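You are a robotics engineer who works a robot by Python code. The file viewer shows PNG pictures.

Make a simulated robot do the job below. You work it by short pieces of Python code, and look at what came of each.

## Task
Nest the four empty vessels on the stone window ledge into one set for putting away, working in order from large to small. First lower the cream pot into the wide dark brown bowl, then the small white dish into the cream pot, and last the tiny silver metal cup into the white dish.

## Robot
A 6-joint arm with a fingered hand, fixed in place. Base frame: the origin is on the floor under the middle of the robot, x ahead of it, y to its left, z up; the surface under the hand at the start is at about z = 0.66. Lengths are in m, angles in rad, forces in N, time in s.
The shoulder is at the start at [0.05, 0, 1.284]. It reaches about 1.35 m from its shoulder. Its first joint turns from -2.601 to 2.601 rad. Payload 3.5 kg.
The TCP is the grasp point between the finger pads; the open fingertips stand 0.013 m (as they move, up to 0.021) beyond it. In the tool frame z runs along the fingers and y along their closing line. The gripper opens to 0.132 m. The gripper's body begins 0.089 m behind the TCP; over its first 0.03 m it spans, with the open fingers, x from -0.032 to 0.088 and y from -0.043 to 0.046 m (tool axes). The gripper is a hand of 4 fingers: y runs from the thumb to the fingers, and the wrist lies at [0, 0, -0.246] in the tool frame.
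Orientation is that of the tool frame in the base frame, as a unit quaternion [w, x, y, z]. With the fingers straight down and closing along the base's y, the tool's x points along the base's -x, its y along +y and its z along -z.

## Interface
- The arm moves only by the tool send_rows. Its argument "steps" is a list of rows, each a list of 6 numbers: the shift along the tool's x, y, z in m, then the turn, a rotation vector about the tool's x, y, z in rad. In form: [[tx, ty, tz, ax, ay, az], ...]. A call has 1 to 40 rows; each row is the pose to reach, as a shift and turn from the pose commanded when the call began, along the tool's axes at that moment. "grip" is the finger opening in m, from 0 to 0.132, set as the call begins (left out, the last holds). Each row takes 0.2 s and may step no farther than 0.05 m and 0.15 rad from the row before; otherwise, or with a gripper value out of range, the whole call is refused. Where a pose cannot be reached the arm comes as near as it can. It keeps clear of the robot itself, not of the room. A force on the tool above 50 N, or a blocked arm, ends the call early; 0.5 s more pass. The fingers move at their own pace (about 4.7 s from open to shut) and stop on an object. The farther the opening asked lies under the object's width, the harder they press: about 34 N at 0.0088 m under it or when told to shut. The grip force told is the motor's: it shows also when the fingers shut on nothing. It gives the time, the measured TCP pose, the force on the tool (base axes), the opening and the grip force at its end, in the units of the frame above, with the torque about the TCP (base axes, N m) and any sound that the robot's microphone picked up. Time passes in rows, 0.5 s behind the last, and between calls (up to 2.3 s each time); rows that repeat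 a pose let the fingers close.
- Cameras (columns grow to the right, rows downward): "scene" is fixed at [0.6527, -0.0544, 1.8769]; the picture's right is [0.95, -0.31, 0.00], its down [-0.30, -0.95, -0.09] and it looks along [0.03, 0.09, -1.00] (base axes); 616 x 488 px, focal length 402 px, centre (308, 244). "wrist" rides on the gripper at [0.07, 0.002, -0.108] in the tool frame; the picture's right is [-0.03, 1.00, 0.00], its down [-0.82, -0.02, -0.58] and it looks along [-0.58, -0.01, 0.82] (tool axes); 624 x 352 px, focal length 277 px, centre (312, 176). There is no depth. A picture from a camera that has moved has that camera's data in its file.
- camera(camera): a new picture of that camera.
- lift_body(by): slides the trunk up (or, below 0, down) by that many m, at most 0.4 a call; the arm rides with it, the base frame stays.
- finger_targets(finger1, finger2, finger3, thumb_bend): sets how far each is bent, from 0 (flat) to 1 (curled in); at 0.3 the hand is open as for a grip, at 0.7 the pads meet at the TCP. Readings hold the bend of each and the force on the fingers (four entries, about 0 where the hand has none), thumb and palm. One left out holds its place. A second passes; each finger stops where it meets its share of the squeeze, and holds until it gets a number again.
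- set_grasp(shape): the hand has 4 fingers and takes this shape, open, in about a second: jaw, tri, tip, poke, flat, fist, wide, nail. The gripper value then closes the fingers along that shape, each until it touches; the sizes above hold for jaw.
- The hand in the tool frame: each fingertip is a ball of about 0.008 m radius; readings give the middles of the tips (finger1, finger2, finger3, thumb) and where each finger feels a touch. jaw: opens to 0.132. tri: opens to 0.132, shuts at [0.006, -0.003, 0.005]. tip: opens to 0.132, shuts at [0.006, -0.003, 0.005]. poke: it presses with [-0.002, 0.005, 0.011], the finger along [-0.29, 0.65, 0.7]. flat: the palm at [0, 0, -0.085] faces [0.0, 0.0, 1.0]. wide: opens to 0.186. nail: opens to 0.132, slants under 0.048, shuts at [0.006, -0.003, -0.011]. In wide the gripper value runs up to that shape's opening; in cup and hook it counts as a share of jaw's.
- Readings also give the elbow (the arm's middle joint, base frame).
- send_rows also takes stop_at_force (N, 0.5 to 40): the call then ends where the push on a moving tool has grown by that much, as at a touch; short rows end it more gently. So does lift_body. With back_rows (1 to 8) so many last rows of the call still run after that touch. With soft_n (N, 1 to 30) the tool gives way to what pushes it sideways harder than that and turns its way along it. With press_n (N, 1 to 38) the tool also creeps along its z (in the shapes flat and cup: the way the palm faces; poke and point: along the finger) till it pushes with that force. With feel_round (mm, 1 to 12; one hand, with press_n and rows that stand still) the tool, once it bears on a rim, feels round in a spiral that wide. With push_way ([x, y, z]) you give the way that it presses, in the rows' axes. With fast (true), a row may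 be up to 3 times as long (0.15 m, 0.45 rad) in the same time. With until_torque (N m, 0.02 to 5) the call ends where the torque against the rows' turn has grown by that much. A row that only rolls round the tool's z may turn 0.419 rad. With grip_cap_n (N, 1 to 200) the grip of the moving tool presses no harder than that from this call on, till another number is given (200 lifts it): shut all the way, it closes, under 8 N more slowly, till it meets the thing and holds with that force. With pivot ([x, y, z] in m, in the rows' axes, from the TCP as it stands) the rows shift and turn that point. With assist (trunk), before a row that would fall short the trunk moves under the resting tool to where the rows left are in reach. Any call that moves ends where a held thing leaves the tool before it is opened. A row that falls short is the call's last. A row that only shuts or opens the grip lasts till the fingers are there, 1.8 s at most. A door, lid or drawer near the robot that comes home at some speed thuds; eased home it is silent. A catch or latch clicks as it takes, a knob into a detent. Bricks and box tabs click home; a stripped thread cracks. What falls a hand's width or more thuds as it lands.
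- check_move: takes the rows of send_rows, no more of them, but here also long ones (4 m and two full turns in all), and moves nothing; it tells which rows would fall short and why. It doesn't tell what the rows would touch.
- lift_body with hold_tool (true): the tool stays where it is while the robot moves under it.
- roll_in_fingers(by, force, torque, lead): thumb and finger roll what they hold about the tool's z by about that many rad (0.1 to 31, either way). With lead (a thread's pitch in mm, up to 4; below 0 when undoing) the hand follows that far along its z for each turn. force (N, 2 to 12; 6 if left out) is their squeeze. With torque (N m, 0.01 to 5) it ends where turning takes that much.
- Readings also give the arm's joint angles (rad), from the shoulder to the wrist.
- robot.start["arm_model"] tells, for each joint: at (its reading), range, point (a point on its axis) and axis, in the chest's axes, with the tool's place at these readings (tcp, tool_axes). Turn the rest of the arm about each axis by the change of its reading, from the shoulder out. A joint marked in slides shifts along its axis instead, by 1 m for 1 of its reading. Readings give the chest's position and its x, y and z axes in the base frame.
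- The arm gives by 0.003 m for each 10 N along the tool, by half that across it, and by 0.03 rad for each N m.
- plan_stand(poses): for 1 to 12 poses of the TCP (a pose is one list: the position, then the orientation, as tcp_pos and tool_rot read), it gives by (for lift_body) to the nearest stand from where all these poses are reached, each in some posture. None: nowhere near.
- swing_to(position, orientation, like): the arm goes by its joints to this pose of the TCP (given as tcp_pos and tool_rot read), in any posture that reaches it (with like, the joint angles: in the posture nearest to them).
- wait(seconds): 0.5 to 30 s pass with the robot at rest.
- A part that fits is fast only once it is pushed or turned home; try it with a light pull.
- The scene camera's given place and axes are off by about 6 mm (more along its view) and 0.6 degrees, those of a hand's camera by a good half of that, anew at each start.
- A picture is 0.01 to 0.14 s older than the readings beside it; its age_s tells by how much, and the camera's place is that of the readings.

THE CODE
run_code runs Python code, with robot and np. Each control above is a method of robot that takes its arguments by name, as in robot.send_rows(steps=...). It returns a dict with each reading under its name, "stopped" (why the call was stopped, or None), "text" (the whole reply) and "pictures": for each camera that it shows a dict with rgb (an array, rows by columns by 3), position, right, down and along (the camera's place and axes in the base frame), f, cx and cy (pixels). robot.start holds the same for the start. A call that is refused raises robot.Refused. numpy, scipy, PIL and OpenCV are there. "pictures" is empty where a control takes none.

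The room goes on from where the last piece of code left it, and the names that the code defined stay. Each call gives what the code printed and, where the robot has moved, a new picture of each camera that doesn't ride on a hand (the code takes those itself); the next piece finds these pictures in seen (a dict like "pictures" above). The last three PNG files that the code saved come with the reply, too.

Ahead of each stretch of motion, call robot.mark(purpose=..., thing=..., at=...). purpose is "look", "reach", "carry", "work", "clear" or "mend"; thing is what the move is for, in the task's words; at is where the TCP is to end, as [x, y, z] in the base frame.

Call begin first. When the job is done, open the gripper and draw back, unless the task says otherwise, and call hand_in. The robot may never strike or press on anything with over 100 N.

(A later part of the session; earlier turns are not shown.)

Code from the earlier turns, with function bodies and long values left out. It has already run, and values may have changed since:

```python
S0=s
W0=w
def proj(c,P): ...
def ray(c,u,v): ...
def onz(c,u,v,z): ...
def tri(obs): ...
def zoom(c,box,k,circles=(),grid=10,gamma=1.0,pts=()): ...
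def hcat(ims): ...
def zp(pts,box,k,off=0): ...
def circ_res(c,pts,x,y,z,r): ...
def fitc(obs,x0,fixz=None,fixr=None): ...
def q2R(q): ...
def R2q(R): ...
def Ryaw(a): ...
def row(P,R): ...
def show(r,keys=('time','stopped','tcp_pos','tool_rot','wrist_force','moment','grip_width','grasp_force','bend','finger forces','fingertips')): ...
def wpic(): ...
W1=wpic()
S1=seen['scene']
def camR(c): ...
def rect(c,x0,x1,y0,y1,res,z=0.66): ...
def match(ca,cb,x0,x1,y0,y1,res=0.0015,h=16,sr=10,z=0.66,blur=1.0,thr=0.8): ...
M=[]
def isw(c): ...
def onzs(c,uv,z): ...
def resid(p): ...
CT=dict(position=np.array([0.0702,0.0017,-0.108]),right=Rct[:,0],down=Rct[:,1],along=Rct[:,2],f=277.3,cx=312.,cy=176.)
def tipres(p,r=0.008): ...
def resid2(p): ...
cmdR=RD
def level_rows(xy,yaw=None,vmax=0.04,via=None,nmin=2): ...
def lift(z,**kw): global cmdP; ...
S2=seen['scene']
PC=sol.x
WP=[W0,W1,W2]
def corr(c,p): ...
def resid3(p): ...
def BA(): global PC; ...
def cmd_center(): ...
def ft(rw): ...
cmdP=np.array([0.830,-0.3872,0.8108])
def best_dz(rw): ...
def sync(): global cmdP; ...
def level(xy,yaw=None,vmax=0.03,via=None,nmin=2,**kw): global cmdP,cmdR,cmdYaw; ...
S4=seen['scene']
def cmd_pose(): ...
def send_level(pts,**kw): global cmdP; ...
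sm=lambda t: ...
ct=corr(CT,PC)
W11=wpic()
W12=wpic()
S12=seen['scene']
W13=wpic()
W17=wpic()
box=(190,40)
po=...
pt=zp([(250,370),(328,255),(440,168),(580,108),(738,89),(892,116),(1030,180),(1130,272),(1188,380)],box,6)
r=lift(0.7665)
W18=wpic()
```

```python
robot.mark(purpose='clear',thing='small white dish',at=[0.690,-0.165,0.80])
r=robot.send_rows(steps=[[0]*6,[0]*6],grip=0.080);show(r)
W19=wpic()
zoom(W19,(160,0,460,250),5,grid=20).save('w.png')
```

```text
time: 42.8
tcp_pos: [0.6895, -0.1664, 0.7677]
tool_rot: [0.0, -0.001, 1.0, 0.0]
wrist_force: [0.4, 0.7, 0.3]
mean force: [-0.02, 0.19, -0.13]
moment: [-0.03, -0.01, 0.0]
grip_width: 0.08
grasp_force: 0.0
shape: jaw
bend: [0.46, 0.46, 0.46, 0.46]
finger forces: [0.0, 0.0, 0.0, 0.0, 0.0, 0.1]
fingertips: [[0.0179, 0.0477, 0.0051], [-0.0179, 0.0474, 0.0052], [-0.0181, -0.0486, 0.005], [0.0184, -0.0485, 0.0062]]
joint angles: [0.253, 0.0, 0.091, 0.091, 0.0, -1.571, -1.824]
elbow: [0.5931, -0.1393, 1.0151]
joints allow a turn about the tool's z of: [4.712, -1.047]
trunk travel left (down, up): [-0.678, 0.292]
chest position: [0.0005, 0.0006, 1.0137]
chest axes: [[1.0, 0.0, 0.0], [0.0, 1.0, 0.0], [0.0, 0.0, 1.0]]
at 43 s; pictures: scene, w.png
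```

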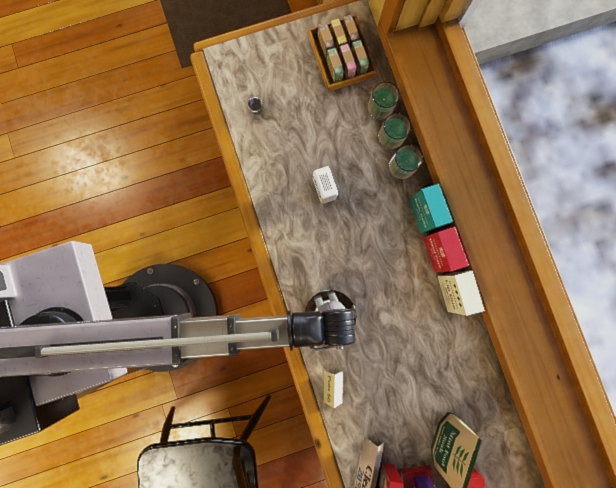

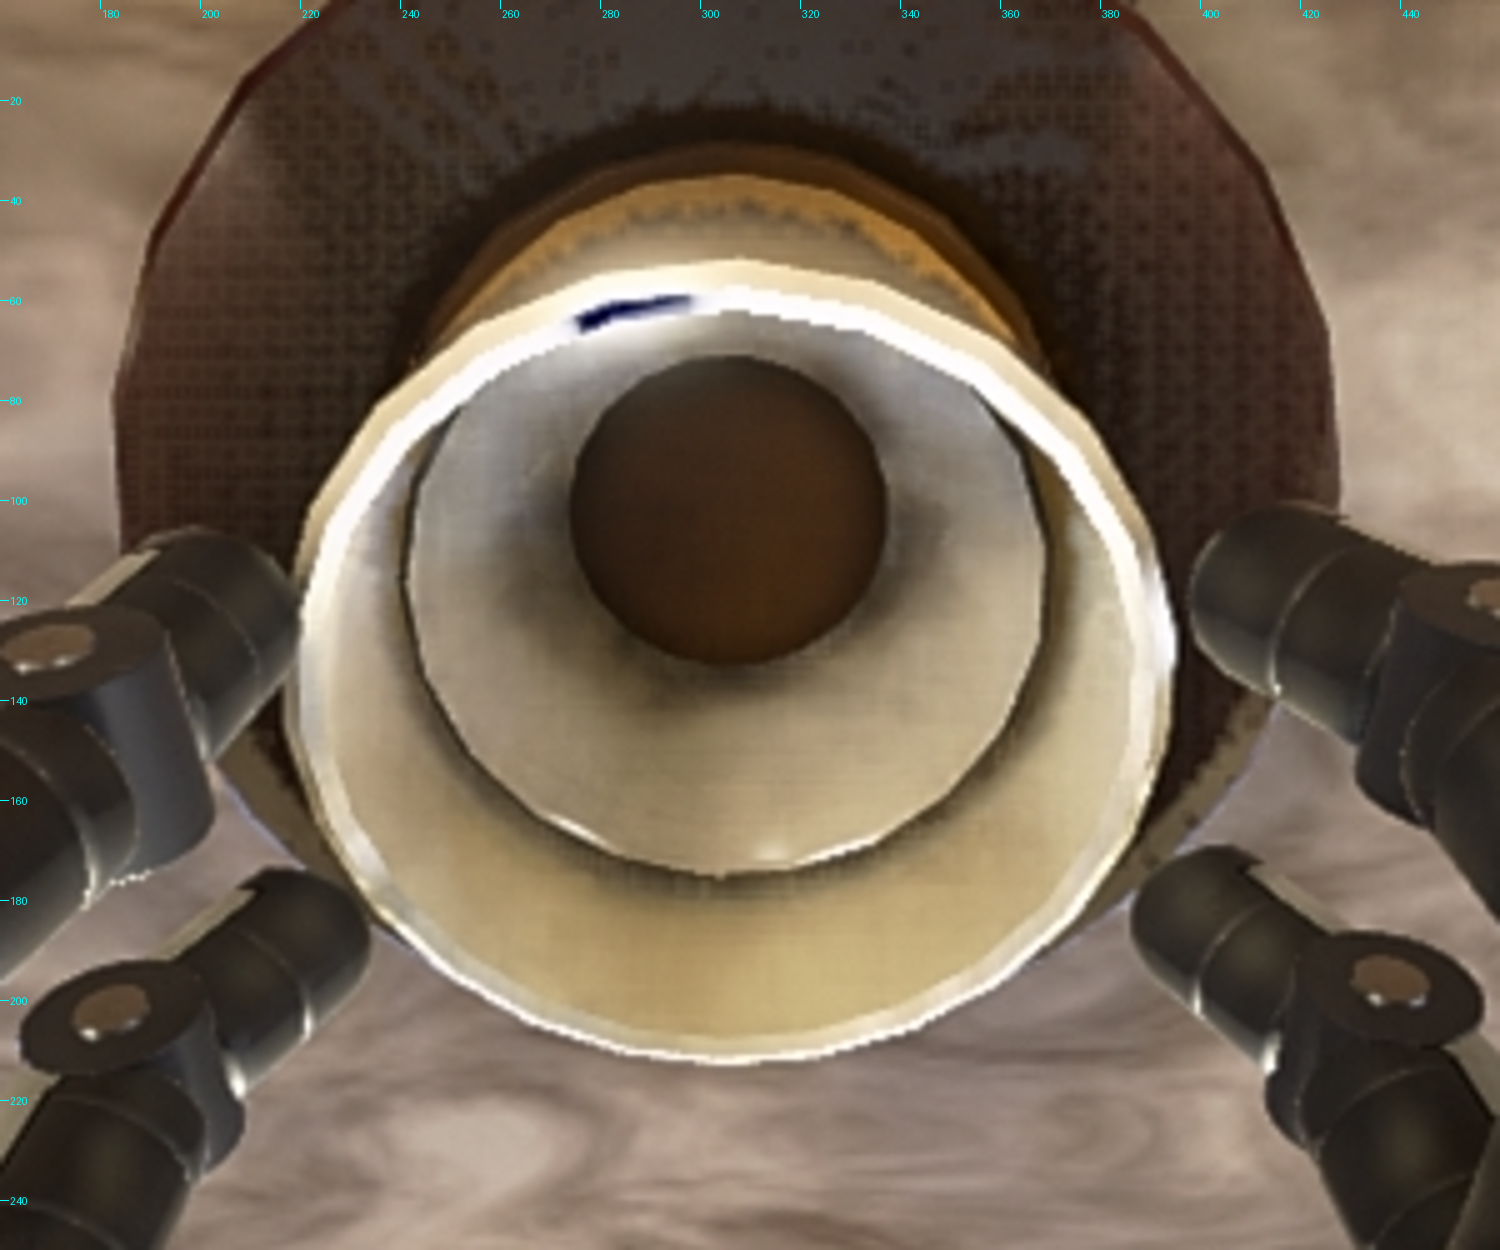

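```python
box=(160,0)
dr=zp([(458,410),(420,475),(408,570),(422,665),(470,755),(540,820),(625,860),(720,880),(810,866),(900,830),(965,780),(1012,715),(1040,630),(1046,550),(1022,455),(980,395)],box,5)
df=zp([(569,510),(595,420),(660,367),(735,354),(810,375),(868,435),(888,510),(870,585),(810,645),(730,666),(650,645),(590,585)],box,5)
print('dish rim',fitc([(ct,dr)],[0,0,0.05,0.04],fixr=0.0400),fitc([(corr(W19,PC),dr)],[0.69,-0.167,0.72,0.04],fixr=0.0400))
print('floor',fitc([(ct,df)],[0,0,0.08,0.022],fixz=0.078))
def joint(p1,p2):
    c2=dict(ct);c2['position']=ct['position']+np.array([0.036,0,0])
    return tri([(ct,*p1),(c2,*p2)])
print('0.0418',joint((1350/3,357/3),(1285/3,586/3)))
print('0.058',joint((1445/3,362/3),(1358/3,592/3)))
print('0.066',joint((1480/3,365/3),(1390/3,596/3)))
def onx(c,u,v,x):
    d=ray(c,u,v);p=np.array(c['position']);return p+d*(x-p[0])/d[0]
for n,(u,v) in (('0.0418',(1543/3,503/3)),('0.048',(1573/3,509/3)),('0.058',(1600/3,517/3)),('0.066',(1602/3,518/3)),('0.074',(524,169.5))): print(n,onx(ct,u,v,0.031).round(4))
S19=seen['scene']
Savg=dict(S1);Savg['rgb']=np.mean([c['rgb'].astype(float) for c in (S0,S1,S2,S4,S12,S19)],0).astype(np.uint8)
zoom(Savg,(240,90,270,120),30,gamma=.7,grid=5).save('a.png')
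```

```text
dish rim (array([-0.0035, -0.0028,  0.0516,  0.04  ]), 0.37) (array([ 0.694 , -0.1686,  0.7153,  0.04  ]), 0.37)
floor (array([-0.001 , -0.0029,  0.078 ,  0.0225]), 0.17)
0.0418 (array([ 0.02771518,  0.05203024, -0.01532067]), [array([-0.01, -0.  ]), array([0.01, 0.  ])])
0.058 (array([ 0.02770401,  0.0622267 , -0.01718835]), [array([-0.95, -0.19]), array([0.75, 0.25])])
0.066 (array([ 0.02740555,  0.06642981, -0.01775144]), [array([-0.27, -0.05]), array([0.21, 0.07])])
0.0418 [ 0.031   0.0522 -0.052 ]
0.048 [ 0.031   0.0541 -0.053 ]
0.058 [ 0.031   0.0555 -0.0542]
0.066 [ 0.031   0.0556 -0.0543]
0.074 [ 0.031   0.0541 -0.0529]
at 43 s; pictures: a.png
```

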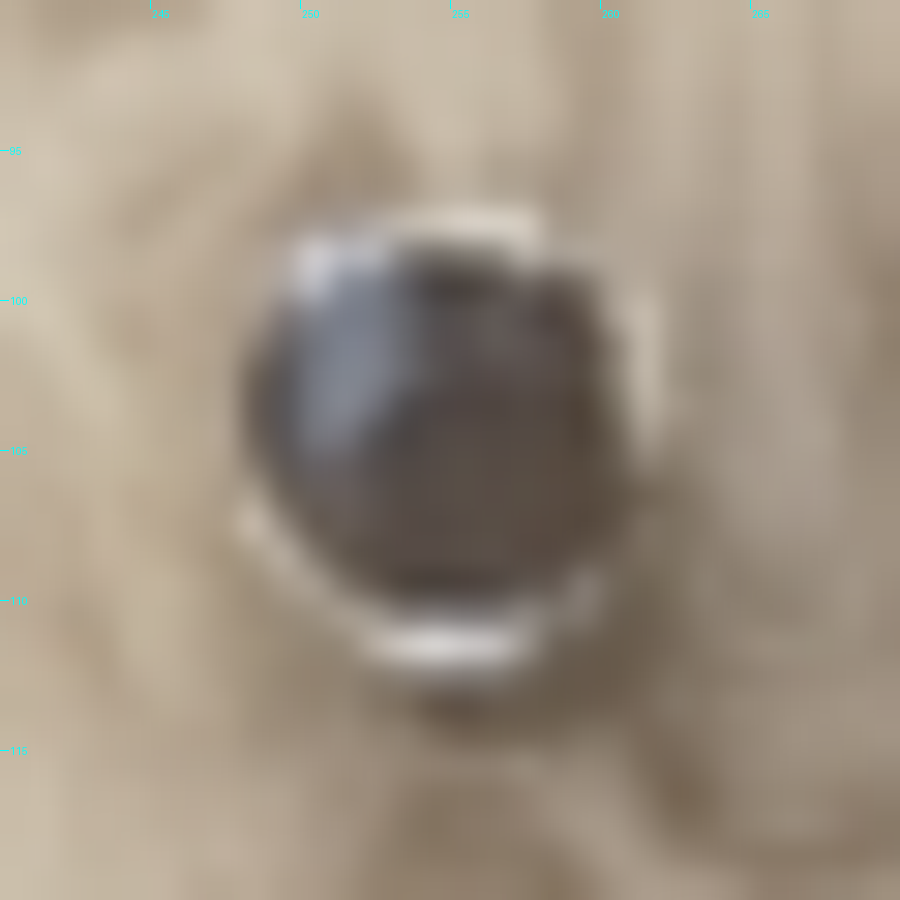

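```python
for c in (W12,W13,W11):
    c['id']=len(WP);WP.append(c)
for a,b,bl in ((W0,W12,1.2),(W12,S1,1.6),(W12,W13,1.0),(W11,W12,1.0),(W11,W1,1.0)):
    m=match(a,b,0.60,1.05,-0.45,0.4,blur=bl,res=0.0013,z=0.660);print(len(m));M.append((a,b,m))
BA();ct=corr(CT,PC)
cr=zp([(232,440),(262,305),(345,225),(455,205),(570,238),(650,320),(675,440),(640,560),(560,640),(450,672),(335,635),(245,540)],(240,90),30)
CUP=fitc([(corr(S1,PC),cr)],[0.67,0.5,0.69,0.022],fixz=0.689);print(CUP)
cmdP[2]=0.7673
r=lift(0.790)
robot.mark(purpose='reach',thing='tiny silver metal cup',at=[float(CUP[0][0]),float(CUP[0][1]),0.692])
print(sync())
r=level(CUP[0][:2],vmax=0.04);R20=r
W20=wpic()
zoom(corr(W20,PC),(260,30,360,130),12,grid=10,gamma=.7,circles=[CUP[0]]).save('w.png')
```

```text
20
55
33
5
64
[-6.6e-03  5.3e-03  1.2e-03  7.0e-04  1.0e-04 -1.5e-03  3.4e-03  1.1e-02
  7.4e-03 -3.1e-03  3.1e-03  1.7e-03  6.6e-01  8.3e-03] 
 [[-0.0009 -0.0001  0.0001 -0.0001  0.0004  0.    ]
 [ 0.0007  0.0008 -0.0014  0.0003 -0.0001  0.0006]
 [ 0.0014 -0.0005  0.0004 -0.     -0.0011  0.0007]
 [ 0.0001  0.0002  0.0004 -0.0004  0.0003 -0.0009]
 [-0.0004  0.0001  0.      0.0001  0.0004 -0.0006]
 [-0.0005 -0.0007  0.0005 -0.0003 -0.0002 -0.    ]
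 [ 0.      0.0001 -0.0002  0.0001 -0.0002 -0.0001]
 [-0.0005  0.0002 -0.0001  0.0004  0.0003  0.0003]] 0.46216806299249724
(array([0.6776, 0.5087, 0.689 , 0.0239]), 0.24)
time: 43.7
tcp_pos: [0.6886, -0.1636, 0.7906]
tool_rot: [0.0, -0.001, 1.0, 0.0]
wrist_force: [-0.1, 0.2, 0.4]
moment: [-0.03, 0.05, -0.03]
grip_width: 0.08
grasp_force: 0.1
shape: jaw
bend: [0.46, 0.46, 0.46, 0.46]
finger forces: [0.0, 0.0, 0.0, 0.0, 0.1, 0.0]
fingertips: [[0.0179, 0.0477, 0.0051], [-0.0181, 0.0483, 0.0066], [-0.0181, -0.0486, 0.005], [0.0184, -0.0485, 0.0062]]
joint angles: [0.253, 0.0, 0.091, 0.091, 0.0, -1.571, -1.824]
elbow: [0.5927, -0.1388, 1.037]
trunk travel left (down, up): [-0.701, 0.269]
chest position: [-0.0009, 0.0001, 1.0371]
chest axes: [[1.0, 0.0, 0.0], [0.0, 1.0, 0.0], [0.0, 0.0, 1.0]]
(array([ 0.6898, -0.165 ,  0.7898]), array([-1.e+00,  0.e+00,  7.e-04]), array([0., 1., 0.]))
dz 0.0007499999999999933 -0.0005 0.002
NOT SENT would fall short: row 16 (row 16: the arm can't take that pose from this posture; short by 0.019 m and 0.0 rad; another posture of the arm reaches the last pose; with assist the robot looks for a place from which the rows are in reach)
fingertips at the last pose, as now bent (base frame): [[0.66, 0.557, 0.783], [0.696, 0.557, 0.783], [0.696, 0.461, 0.784], [0.659, 0.461, 0.783]]
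Traceback (most recent call last):
  File "code41", line 13, in <module>
    r=level(CUP[0][:2],vmax=0.04);R20=r
  File "code17", line 19, in level
    if not t.startswith('every'): print('NOT SENT',t);raise RuntimeError(t)
                                                      ^^^^^^^^^^^^^^^^^^^^^
RuntimeError: would fall short: row 16 (row 16: the arm can't take that pose from this posture; short by 0.019 m and 0.0 rad; another posture of the arm reaches the last pose; with assist the robot looks for a place from which the rows are in reach)
fingertips at the last pose, as now bent (base frame): [[0.66, 0.557, 0.783], [0.696, 0.557, 0.783], [0.696, 0.461, 0.784], [0.659, 0.461, 0.783]]
at 44 s; pictures: scene
```

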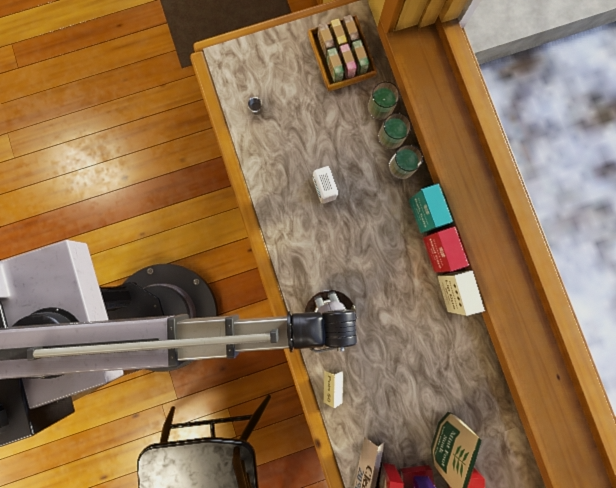

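```python
def trap_rows(xy,step,dz0,dz1,fix=(0,0)):
    a=cmdP[:2];b=np.array(xy);L=np.linalg.norm(b-a)
    n=min(40,int(np.ceil(L/step))+4)
    v=np.minimum(1,np.minimum(np.arange(1,n+1)-.5,np.arange(n,0,-1)-.5)/4);t=np.cumsum(v)/v.sum()
    rows=[]
    for ti in t:
        rw=row([*(a+(b-a)*ti),cmdP[2]],cmdR);rw[2]=float(dz0+(dz1-dz0)*ti);rw[3],rw[4]=fix;rw[5]=0.0;rows.append(rw)
    return rows
for step in (0.04,0.03,0.025,0.02):
    print(step,[round(float(dz),4) for dz in np.arange(-0.003,0.0031,0.0005) if robot.check_move(steps=trap_rows(CUP[0][:2],step,dz,dz))['text'].startswith('every')])
```

```text
0.04 [0.0, 0.0005, 0.001]
0.03 [-0.0005, 0.0, 0.0005, 0.001, 0.0015]
0.025 [-0.0005, 0.0, 0.0005, 0.001, 0.0015]
0.02 [-0.0005, 0.0, 0.0005, 0.001, 0.0015]
at 44 s; pictures: scene
```

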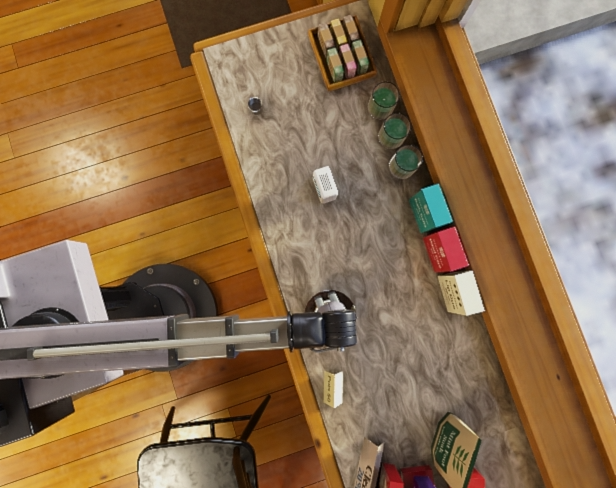

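```python
def glide(xy,step=0.03,**kw):
    global cmdP
    sync()
    ok=[float(dz) for dz in np.arange(-0.004,0.0041,0.0005) if robot.check_move(steps=trap_rows(xy,step,dz,dz))['text'].startswith('every')]
    if not ok: raise RuntimeError('no level passes')
    dz=float(np.median(ok));print('dz',np.round(ok,4))
    r=robot.send_rows(steps=trap_rows(xy,step,dz,dz),**kw);show(r);print(sync());return r
r=glide(CUP[0][:2],0.03,grip=0.056);R20=r
W20=wpic()
zoom(corr(W20,PC),(260,35,360,135),12,grid=10,gamma=.7,circles=[CUP[0]]).save('w.png')
```

```text
dz [-0.0005  0.      0.0005  0.001   0.0015]
time: 49.5
tcp_pos: [0.6767, 0.5087, 0.7897]
tool_rot: [0.0, -0.001, 1.0, 0.0]
wrist_force: [0.1, -0.2, -0.1]
moment: [-0.02, 0.0, -0.03]
grip_width: 0.0559
grasp_force: 0.1
shape: jaw
bend: [0.53, 0.53, 0.53, 0.53]
finger forces: [0.0, 0.0, 0.0, 0.1, 0.1, 0.0]
fingertips: [[0.0182, 0.0358, 0.0048], [-0.0184, 0.0362, 0.005], [-0.018, -0.0363, 0.0053], [0.0186, -0.0357, 0.0049]]
joint angles: [-0.681, 0.0, 0.164, 0.164, 0.0, -1.571, -0.89]
elbow: [0.6009, 0.4449, 1.0382]
joints allow a turn about the tool's z of: [3.84, -2.094]
trunk travel left (down, up): [-0.701, 0.269]
chest position: [-0.0009, 0.0001, 1.0371]
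chest axes: [[1.0, 0.0, 0.0], [0.0, 1.0, 0.0], [0.0, 0.0, 1.0]]
(array([0.6776, 0.5086, 0.7892]), array([-1.e+00,  0.e+00,  7.e-04]), array([0., 1., 0.]))
at 49 s; pictures: scene, w.png
```

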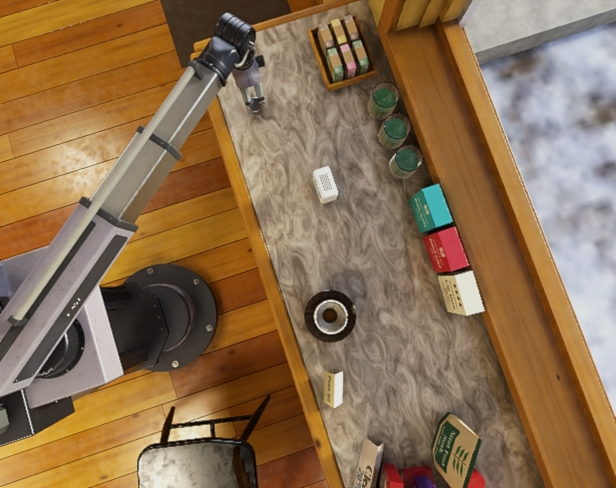

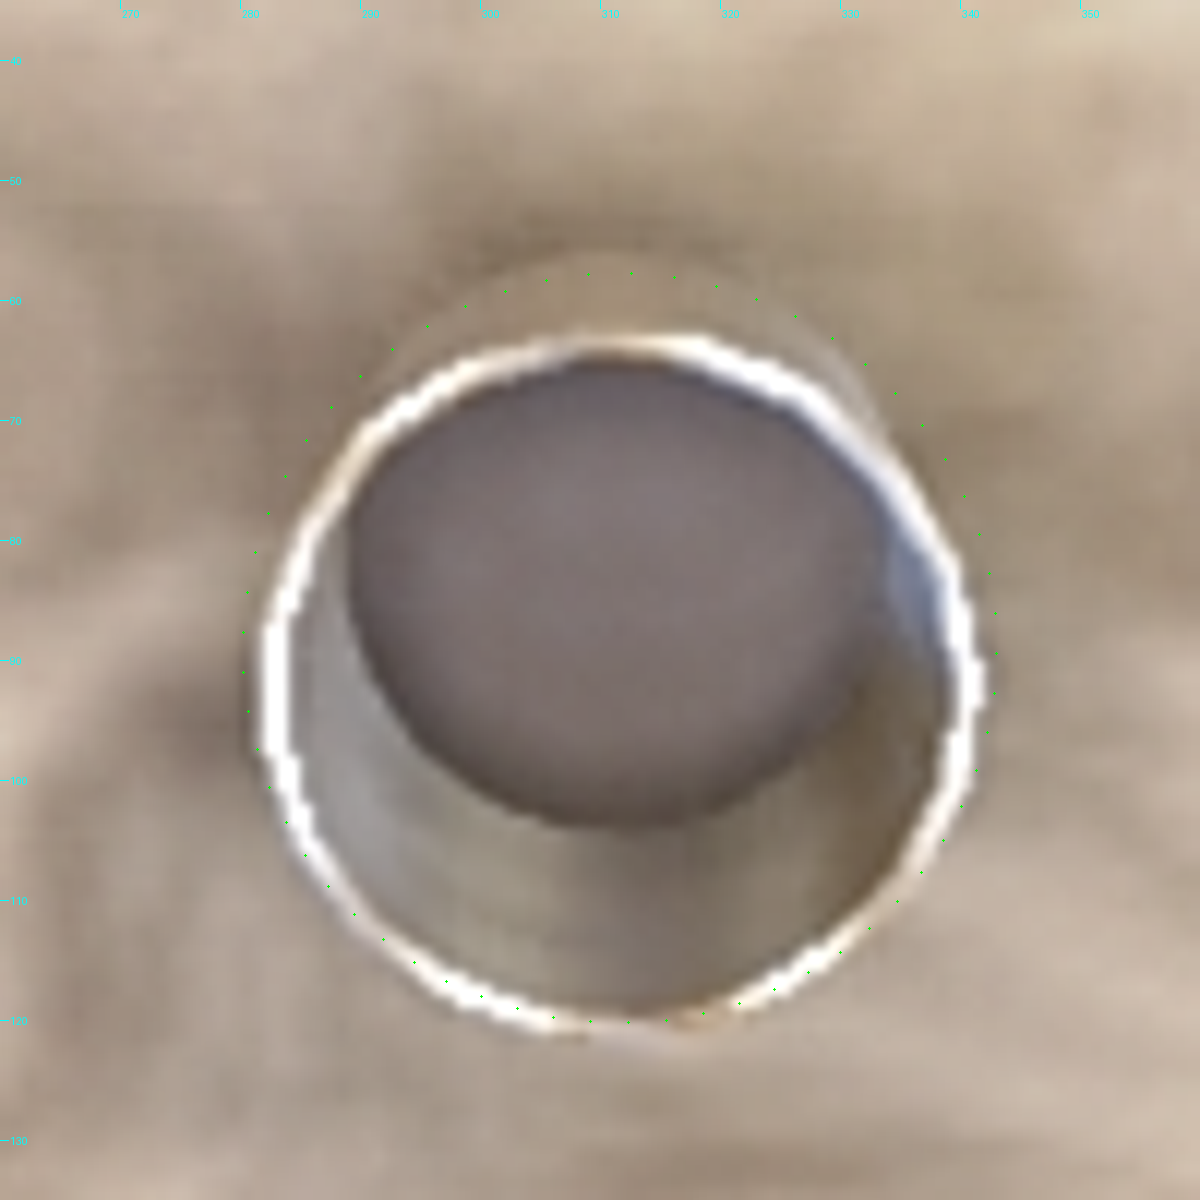

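```python
S20=seen['scene']
box=(260,35)
c_rim=zp([(258,690),(280,560),(345,435),(455,362),(610,333),(720,342),(830,392),(915,480),(968,585),(985,690),(965,820),(905,920),(820,985),(720,1028),(620,1040),(500,1022),(400,968),(320,890),(272,790)],box,12)
c_fl=zp([(346,520),(355,620),(405,735),(490,800),(615,830),(730,808),(820,742),(870,660),(888,560)],box,12)
c_base=zp([(400,350),(480,282),(545,255),(615,246),(700,260),(780,298),(850,360),(880,425)],box,12)
c=corr(W20,PC)
a=fitc([(c,c_fl)],[0.678,0.509,0.663,0.02],fixz=0.662);print('floor',a)
print('base',fitc([(c,c_base)],[0.678,0.509,0.66,0.02],fixz=0.660))
for z in (0.686,0.689,0.692,0.695,0.698):print(fitc([(c,c_rim)],[0.678,0.509,z,0.022],fixz=z),fitc([(corr(S1,PC),cr)],[0.678,0.509,z,0.022],fixz=z))
print('tool',fitc([(ct,c_fl)],[0,0,0.128,0.02],fixz=0.128),fitc([(ct,c_rim)],[0,0,0.097,0.02],fixz=0.097))
```

```text
floor (array([0.6794, 0.5085, 0.662 , 0.0192]), 0.14)
base (array([0.6785, 0.5086, 0.66  , 0.0202]), 0.13)
(array([0.6809, 0.5087, 0.686 , 0.0235]), 0.34) (array([0.6776, 0.5102, 0.686 , 0.024 ]), 0.24)
(array([0.6799, 0.5087, 0.689 , 0.0232]), 0.34) (array([0.6776, 0.5087, 0.689 , 0.0239]), 0.24)
(array([0.6788, 0.5087, 0.692 , 0.0229]), 0.34) (array([0.6775, 0.5073, 0.692 , 0.0239]), 0.24)
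(array([0.6778, 0.5087, 0.695 , 0.0226]), 0.34) (array([0.6774, 0.5059, 0.695 , 0.0238]), 0.24)
(array([0.6767, 0.5087, 0.698 , 0.0222]), 0.34) (array([0.6773, 0.5045, 0.698 , 0.0237]), 0.24)
tool (array([-0.0016,  0.0012,  0.128 ,  0.0192]), 0.14) (array([-0.0007,  0.0013,  0.097 ,  0.0229]), 0.34)
at 49 s; pictures: none, as the robot has not moved
```

```python
cmdP[2]=0.790
r=lift(0.693);R21=r
W21=wpic()
zoom(W21,(200,70,420,220),8,grid=20,gamma=.7).save('w.png')
```

```text
time: 51.1
tcp_pos: [0.6763, 0.5078, 0.6928]
tool_rot: [0.0, -0.001, 1.0, 0.0]
wrist_force: [0.1, -0.6, 0.3]
moment: [-0.01, -0.01, 0.01]
grip_width: 0.0559
grasp_force: 0.1
shape: jaw
bend: [0.53, 0.53, 0.53, 0.53]
finger forces: [0.0, 0.0, 0.1, 0.1, 0.1, 0.1]
fingertips: [[0.0182, 0.0358, 0.0048], [-0.0184, 0.0362, 0.005], [-0.018, -0.0363, 0.0053], [0.0186, -0.0357, 0.0049]]
joint angles: [-0.681, 0.0, 0.164, 0.164, 0.0, -1.571, -0.89]
elbow: [0.5985, 0.4437, 0.9404]
trunk travel left (down, up): [-0.604, 0.366]
chest position: [-0.0, -0.0001, 0.939]
chest axes: [[1.0, 0.0, 0.0], [0.0, 1.0, 0.0], [0.0, 0.0, 1.0]]
at 51 s; pictures: scene, w.png
```

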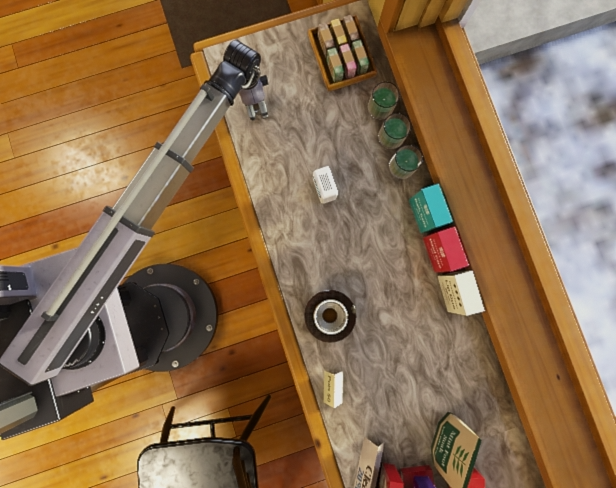

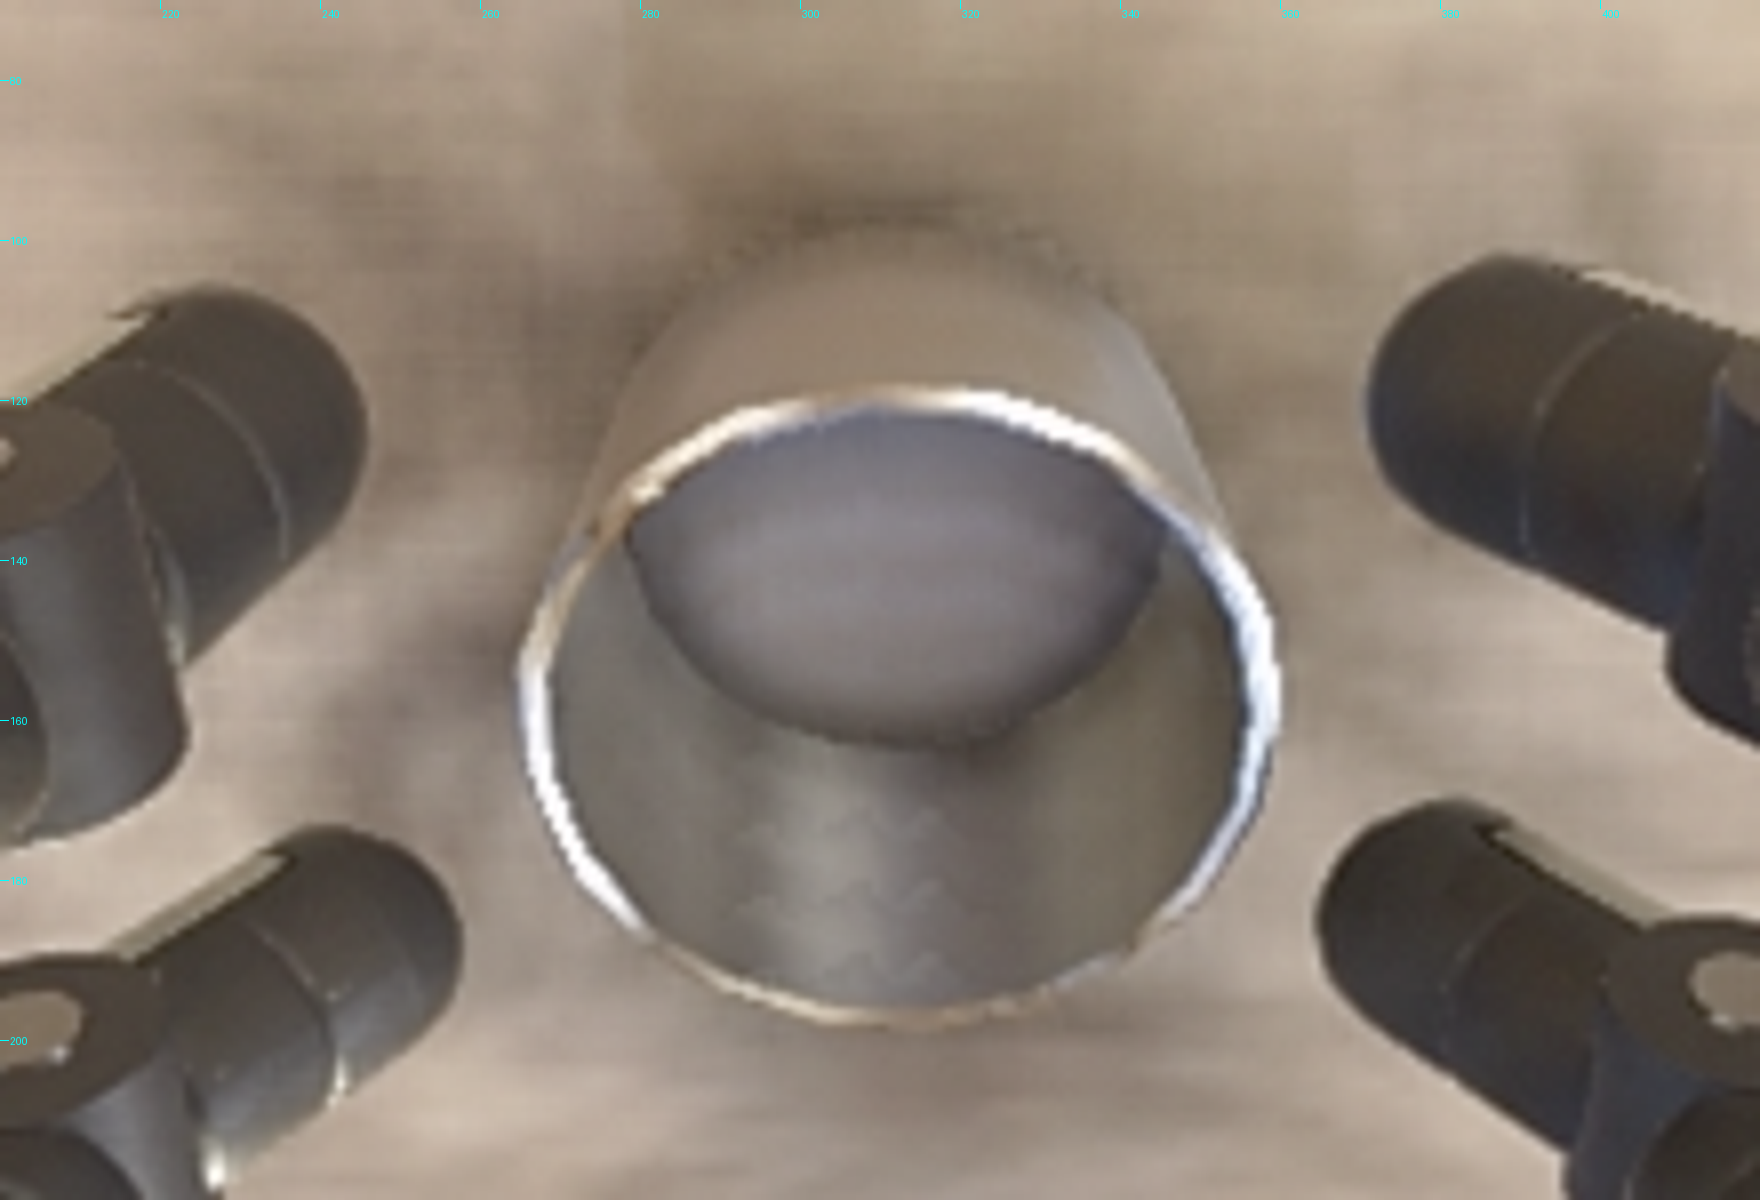

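```python
box=(200,70)
r21=zp([(517,700),(548,585),(625,478),(740,408),(880,385),(1000,392),(1120,440),(1215,525),(1268,615),(1282,700),(1258,815),(1195,905),(1120,965),(1020,1012),(905,1032),(790,1015),(690,975),(590,900),(535,800)],box,8)
f21=zp([(626,530),(655,620),(715,690),(810,738),(920,750),(1020,725),(1100,665),(1160,570)],box,8)
c20=dict(ct);c20['position']=ct['position']-np.array([0,0,0.0972])
print(fitc([(ct,r21),(c20,c_rim)],[0,0,0,0.023]),fitc([(ct,f21),(c20,c_fl)],[0,0,0.03,0.019]))
print(fitc([(ct,f21)],[0,0,0.03,0.019],fixz=0.031))
for z in (-0.002,0,0.001,0.002,0.004):print(fitc([(ct,r21)],[0,0,z,0.023],fixz=z))
```

```text
(array([-0.0026,  0.0013,  0.0049,  0.0233]), 0.33) (array([-0.0021,  0.0012,  0.0323,  0.0193]), 0.15)
(array([-0.0015,  0.0013,  0.031 ,  0.0191]), 0.12)
(array([ 0.0019,  0.0013, -0.002 ,  0.0218]), 0.24)
(array([ 0.0006,  0.0013, -0.    ,  0.0222]), 0.24)
(array([-0.    ,  0.0013,  0.001 ,  0.0225]), 0.24)
(array([-0.0007,  0.0013,  0.002 ,  0.0227]), 0.24)
(array([-0.002 ,  0.0013,  0.004 ,  0.0231]), 0.24)
at 51 s; pictures: none, as the robot has not moved
```

```python
r=lift(0.6905)
r=robot.send_rows(steps=[[0]*6,[0]*6],grip=0.023,grip_cap_n=2);show(r)
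W22=wpic()
zoom(W22,(170,70,450,230),6,grid=20,gamma=.7).save('w.png')
```

```text
time: 51.7
tcp_pos: [0.6773, 0.5082, 0.6909]
tool_rot: [0.0, -0.001, 1.0, 0.0]
wrist_force: [-0.2, 0.5, -0.7]
moment: [-0.01, -0.01, 0.02]
grip_width: 0.0559
grasp_force: 0.0
shape: jaw
bend: [0.53, 0.53, 0.53, 0.53]
finger forces: [0.1, 0.0, 0.1, 0.0, 0.1, 0.1]
fingertips: [[0.0182, 0.0358, 0.0048], [-0.0184, 0.0362, 0.005], [-0.018, -0.0363, 0.0053], [0.0186, -0.0357, 0.0049]]
joint angles: [-0.681, 0.0, 0.164, 0.164, 0.0, -1.571, -0.89]
elbow: [0.6, 0.4422, 0.9362]
trunk travel left (down, up): [-0.602, 0.368]
chest position: [-0.0011, -0.0004, 0.9362]
chest axes: [[1.0, 0.0, 0.0], [0.0, 1.0, 0.0], [0.0, 0.0, 1.0]]
time: 53.0
tcp_pos: [0.6773, 0.5082, 0.691]
tool_rot: [0.0, -0.001, 1.0, 0.0]
wrist_force: [-0.7, 0.1, -0.2]
mean force: [0.16, -0.13, -0.03]
moment: [0.01, -0.01, 0.0]
grip_width: 0.0275
grasp_force: 1.4
shape: jaw
bend: [0.61, 0.61, 0.61, 0.62]
finger forces: [1.7, 1.6, 1.8, 0.0, 1.3, 0.0]
fingertips: [[0.0174, 0.0221, 0.0052], [-0.0185, 0.0226, 0.0055], [-0.0179, -0.0218, 0.005], [0.0188, -0.0216, 0.0046]]
touch: [[0.0147, 0.0168, 0.0051], [-0.0144, 0.0184, 0.0052], [-0.015, -0.0172, 0.0051], [0.0145, -0.017, 0.0055]]
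joint angles: [-0.681, 0.0, 0.164, 0.164, 0.0, -1.571, -0.89]
elbow: [0.6, 0.4422, 0.9362]
joints allow a turn about the tool's z of: [3.84, -2.094]
trunk travel left (down, up): [-0.602, 0.368]
chest position: [-0.0011, -0.0004, 0.9363]
chest axes: [[1.0, 0.0, 0.0], [0.0, 1.0, 0.0], [0.0, 0.0, 1.0]]
at 53 s; pictures: scene, w.png
```

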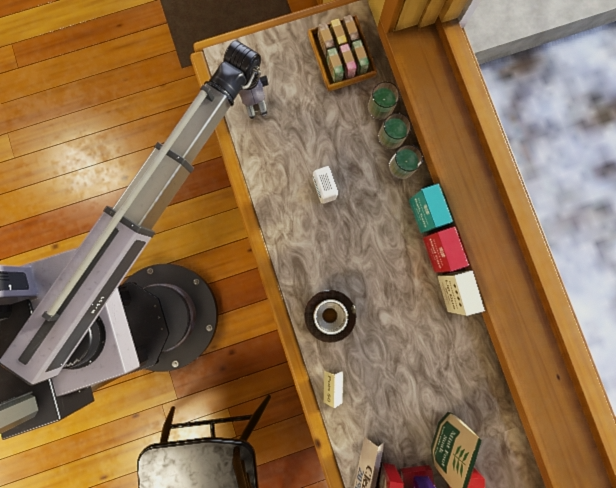

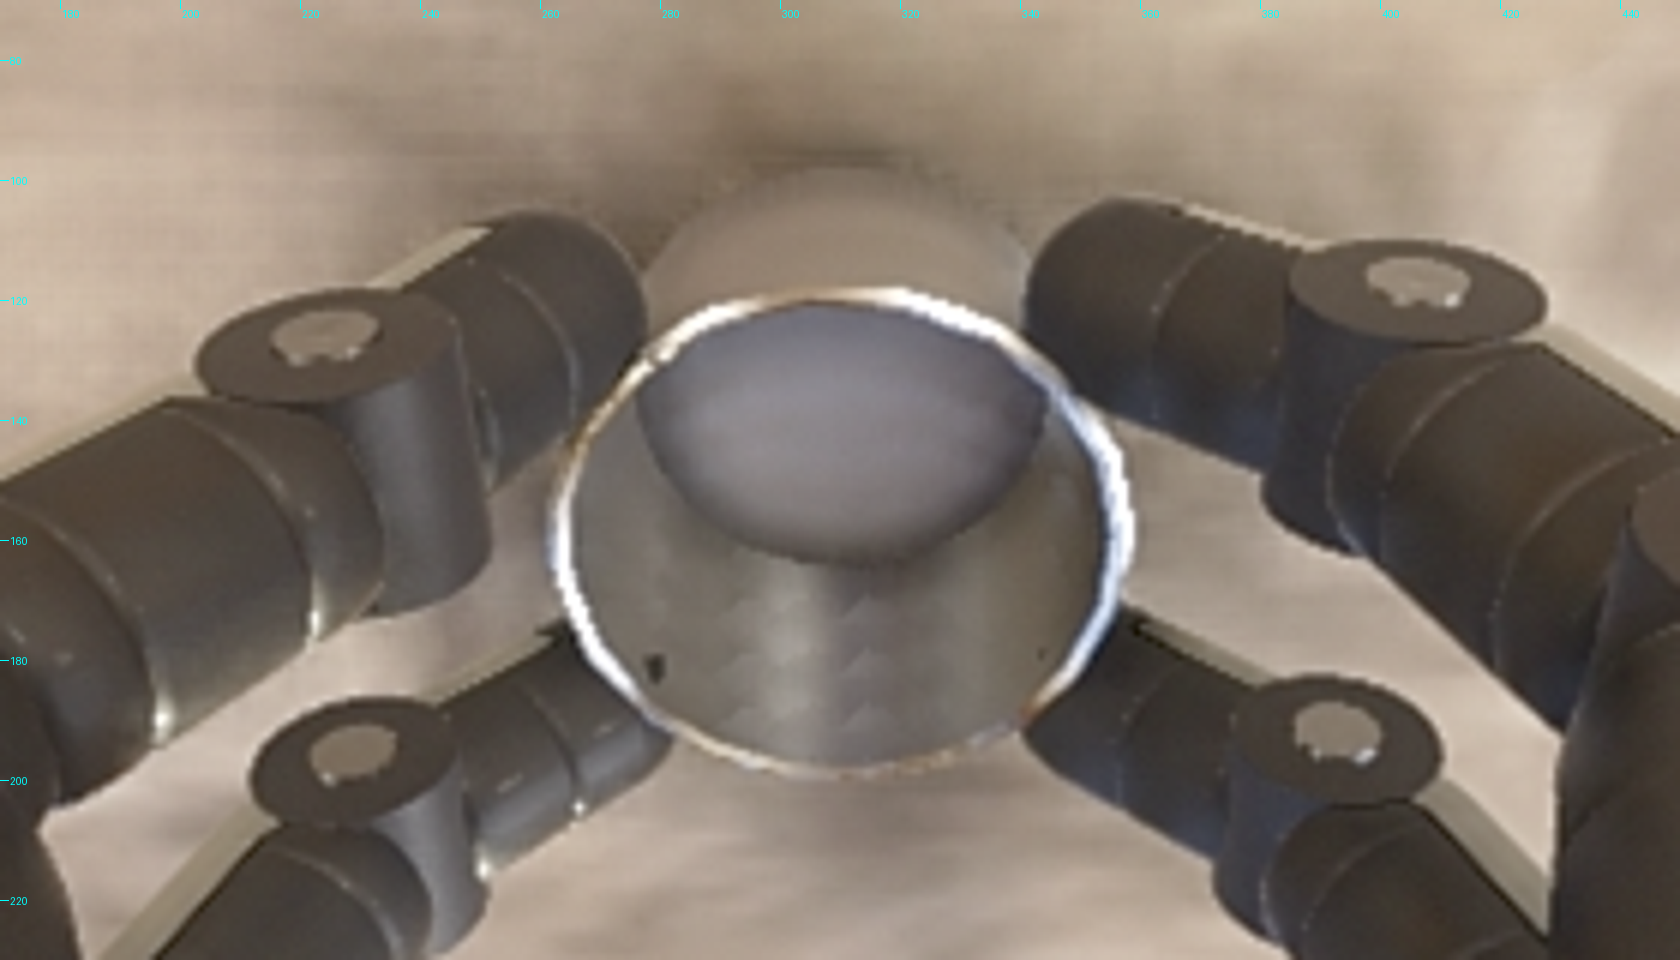

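```python
robot.mark(purpose='carry',thing='tiny silver metal cup',at=[0.691,-0.1675,0.756])
r=lift(0.808)
ff=r['finger forces']
assert min(ff[0],ff[1],ff[2])>0.6
r=glide([0.6910,-0.1672],0.028);R23=r
W23=wpic()
zoom(W23,(190,0,430,220),6,grid=20,gamma=.8).save('w.png')
```

```text
time: 54.7
tcp_pos: [0.6768, 0.5078, 0.81]
tool_rot: [0.0, -0.001, 1.0, 0.0]
wrist_force: [-0.3, 0.1, 0.0]
moment: [-0.01, 0.01, 0.01]
grip_width: 0.0275
grasp_force: 1.5
shape: jaw
bend: [0.61, 0.61, 0.61, 0.62]
finger forces: [1.7, 1.8, 1.7, 0.0, 1.5, 0.0]
fingertips: [[0.0174, 0.0221, 0.0052], [-0.0185, 0.0226, 0.0055], [-0.0179, -0.0218, 0.005], [0.0188, -0.0216, 0.0046]]
touch: [[0.0148, 0.0162, 0.0049], [-0.0146, 0.0165, 0.0051], [-0.0157, -0.0169, 0.0049], [0.0132, -0.0169, 0.0049]]
joint angles: [-0.681, 0.0, 0.164, 0.164, 0.0, -1.571, -0.89]
elbow: [0.599, 0.4451, 1.0576]
trunk travel left (down, up): [-0.719, 0.251]
chest position: [0.0004, 0.0, 1.0555]
chest axes: [[1.0, 0.0, 0.0001], [0.0, 1.0, 0.0002], [-0.0001, -0.0002, 1.0]]
dz [-0.0005  0.      0.0005  0.001   0.0015]
time: 60.9
tcp_pos: [0.6913, -0.166, 0.808]
tool_rot: [0.0, -0.001, 1.0, 0.0]
wrist_force: [0.1, -0.3, 0.0]
moment: [0.0, -0.02, -0.01]
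grip_width: 0.0275
grasp_force: 2.4
shape: jaw
bend: [0.62, 0.61, 0.61, 0.62]
finger forces: [1.7, 1.6, 1.8, 0.0, 1.5, 0.0]
fingertips: [[0.0174, 0.0221, 0.0052], [-0.0185, 0.0226, 0.0055], [-0.0179, -0.0218, 0.005], [0.0188, -0.0216, 0.0046]]
touch: [[0.0147, 0.0166, 0.0048], [-0.0138, 0.0168, 0.0051], [-0.0149, -0.0169, 0.0048], [0.0144, -0.0171, 0.0047]]
joint angles: [0.255, 0.0, 0.091, 0.091, 0.0, -1.571, -1.826]
elbow: [0.5934, -0.1392, 1.0559]
joints allow a turn about the tool's z of: [4.712, -1.047]
trunk travel left (down, up): [-0.719, 0.251]
chest position: [0.0004, 0.0003, 1.0548]
chest axes: [[1.0, 0.0, 0.0], [0.0, 1.0, 0.0], [0.0, 0.0, 1.0]]
(array([ 0.691 , -0.1672,  0.8074]), array([-1.e+00,  0.e+00,  7.e-04]), array([ 0.e+00,  1.e+00, -2.e-04]))
at 61 s; pictures: scene, w.png
```

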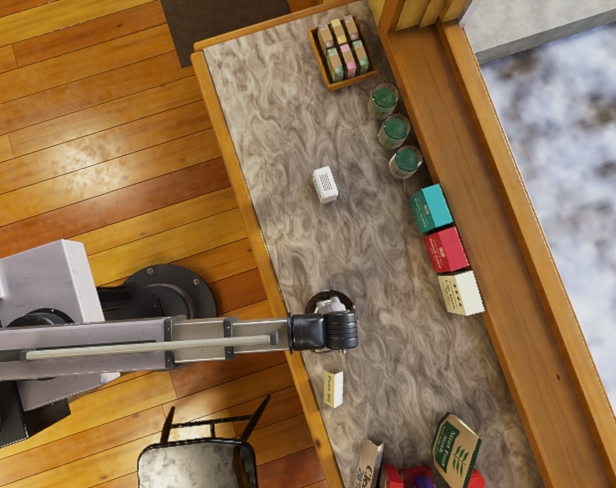

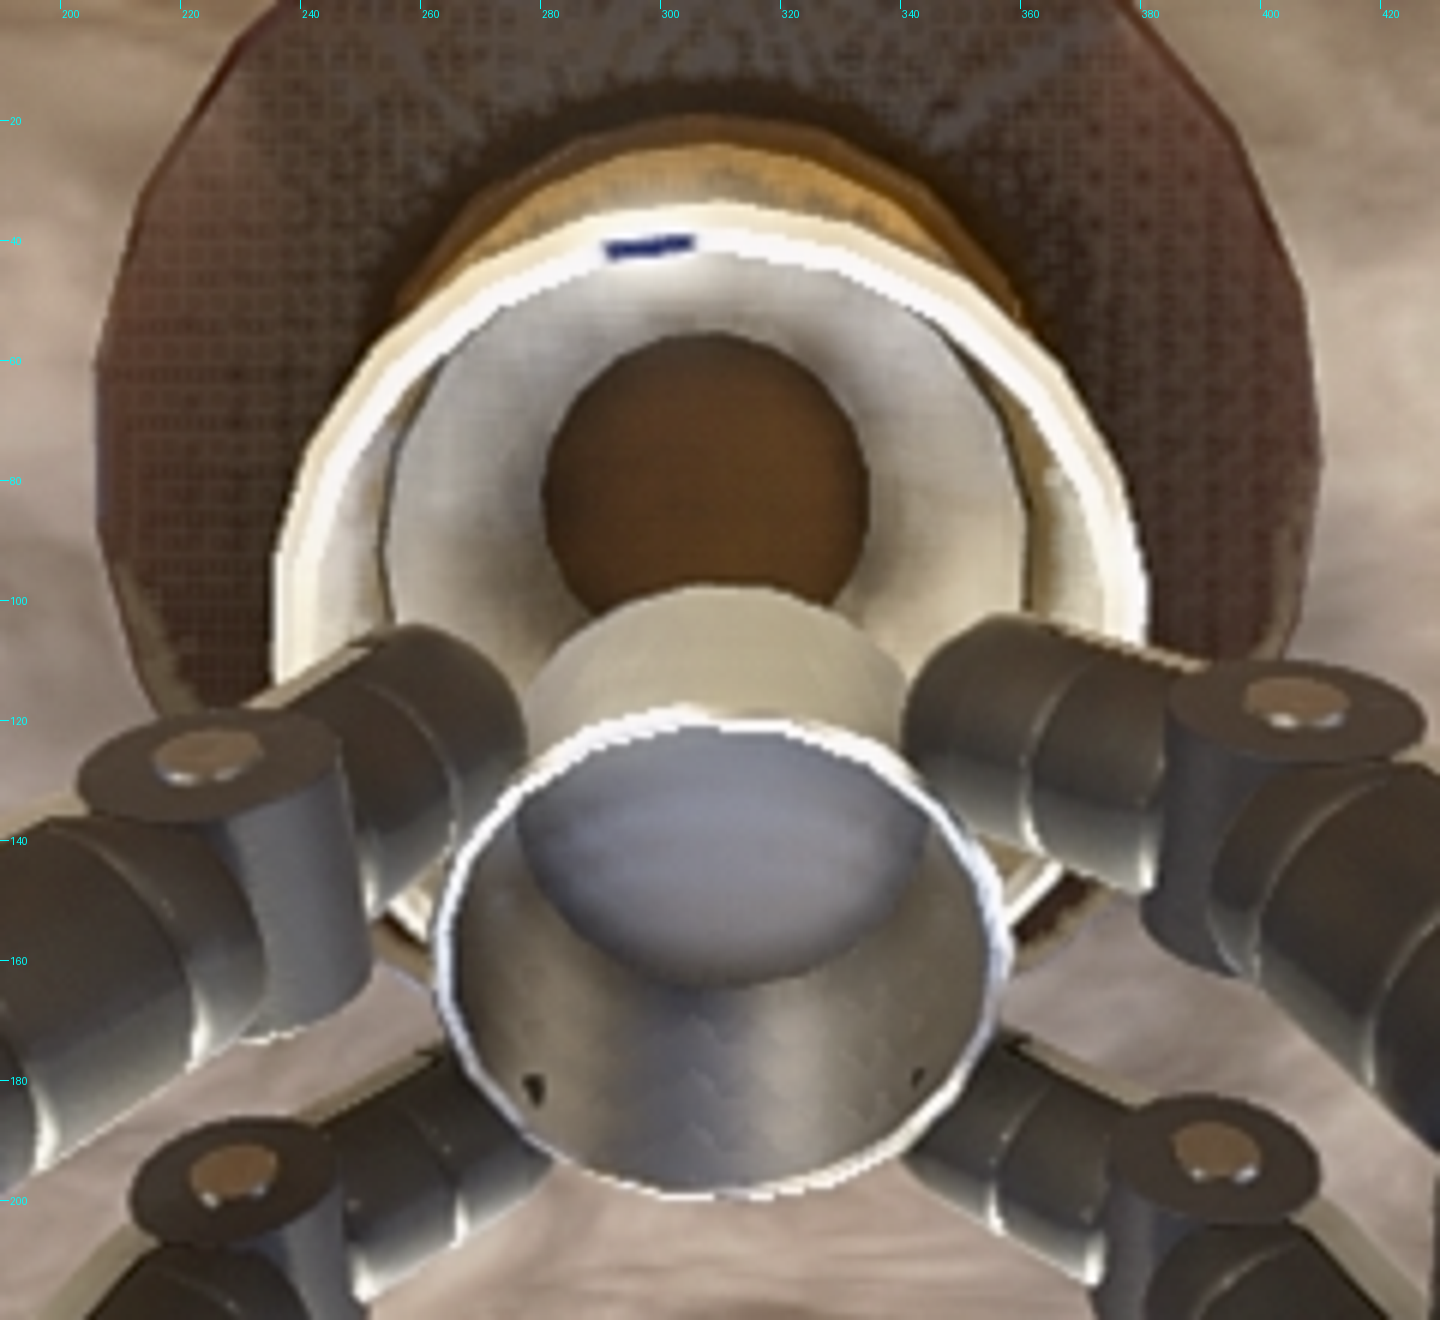

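```python
box=(190,0)
po=zp([(271,660),(274,555),(305,445),(375,340),(470,262),(590,212),(720,198),(840,218),(960,272),(1055,358),(1118,465),(1149,590)],box,6)
df=zp([(541,490),(565,402),(630,345),(710,330),(790,353),(848,412),(870,495),(855,570),(560,580)],box,6)
dr=zp([(440,372),(402,445),(386,540),(392,615),(950,340),(1000,420),(1026,515),(1024,595)],box,6)
print('pot',fitc([(ct,po)],[0,0,0.057,0.046],fixr=0.046))
print('dish floor',fitc([(ct,df)],[0,0,0.119,0.022],fixz=0.119))
print('dish rim',fitc([(ct,dr)],[0,0,0.09,0.04],fixz=0.0895))
J=joint((170+1417/6,70+280/6),(170+1337/6,70+730/6));print(J)
# finger clearance to the pot's rim (ring r=0.0435, tube 0.0025) by tip depth and opening
for op in (0.0275,0.031,0.033,0.035):
    y=op/2+0.008;out=[]
    for dep in (0,0.002,0.004,0.006,0.008,0.010):
        A=np.array([0.018,y,0]);B=np.array([0.018,J[0][1]+(y-0.022)*.72,0.005-J[0][2]])
        P=A+np.linspace(0,1,50)[:,None]*(B-A)
        out.append(np.hypot(np.hypot(P[:,0],P[:,1])-0.0435,P[:,2]-dep+0.0025).min()-0.0025-0.008)
    print(op,np.round(out,4))
```

```text
pot (array([ 0.0008, -0.0009,  0.0566,  0.046 ]), 0.13)
dish floor (array([-0.0002, -0.002 ,  0.119 ,  0.0226]), 0.19)
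dish rim (array([-0.0004, -0.0015,  0.0895,  0.039 ]), 0.15)
(array([ 0.02760298,  0.03714976, -0.01209025]), [array([0.27, 0.03]), array([-0.22, -0.04])])
0.0275 [ 0.0034  0.0022  0.001  -0.0002 -0.0015 -0.0027]
0.031 [ 0.0023  0.0011 -0.0001 -0.0013 -0.0025 -0.0037]
0.033 [ 0.0017  0.0005 -0.0007 -0.0019 -0.003  -0.0042]
0.035 [ 0.001  -0.0001 -0.0013 -0.0025 -0.0036 -0.0048]
at 61 s; pictures: none, as the robot has not moved
```

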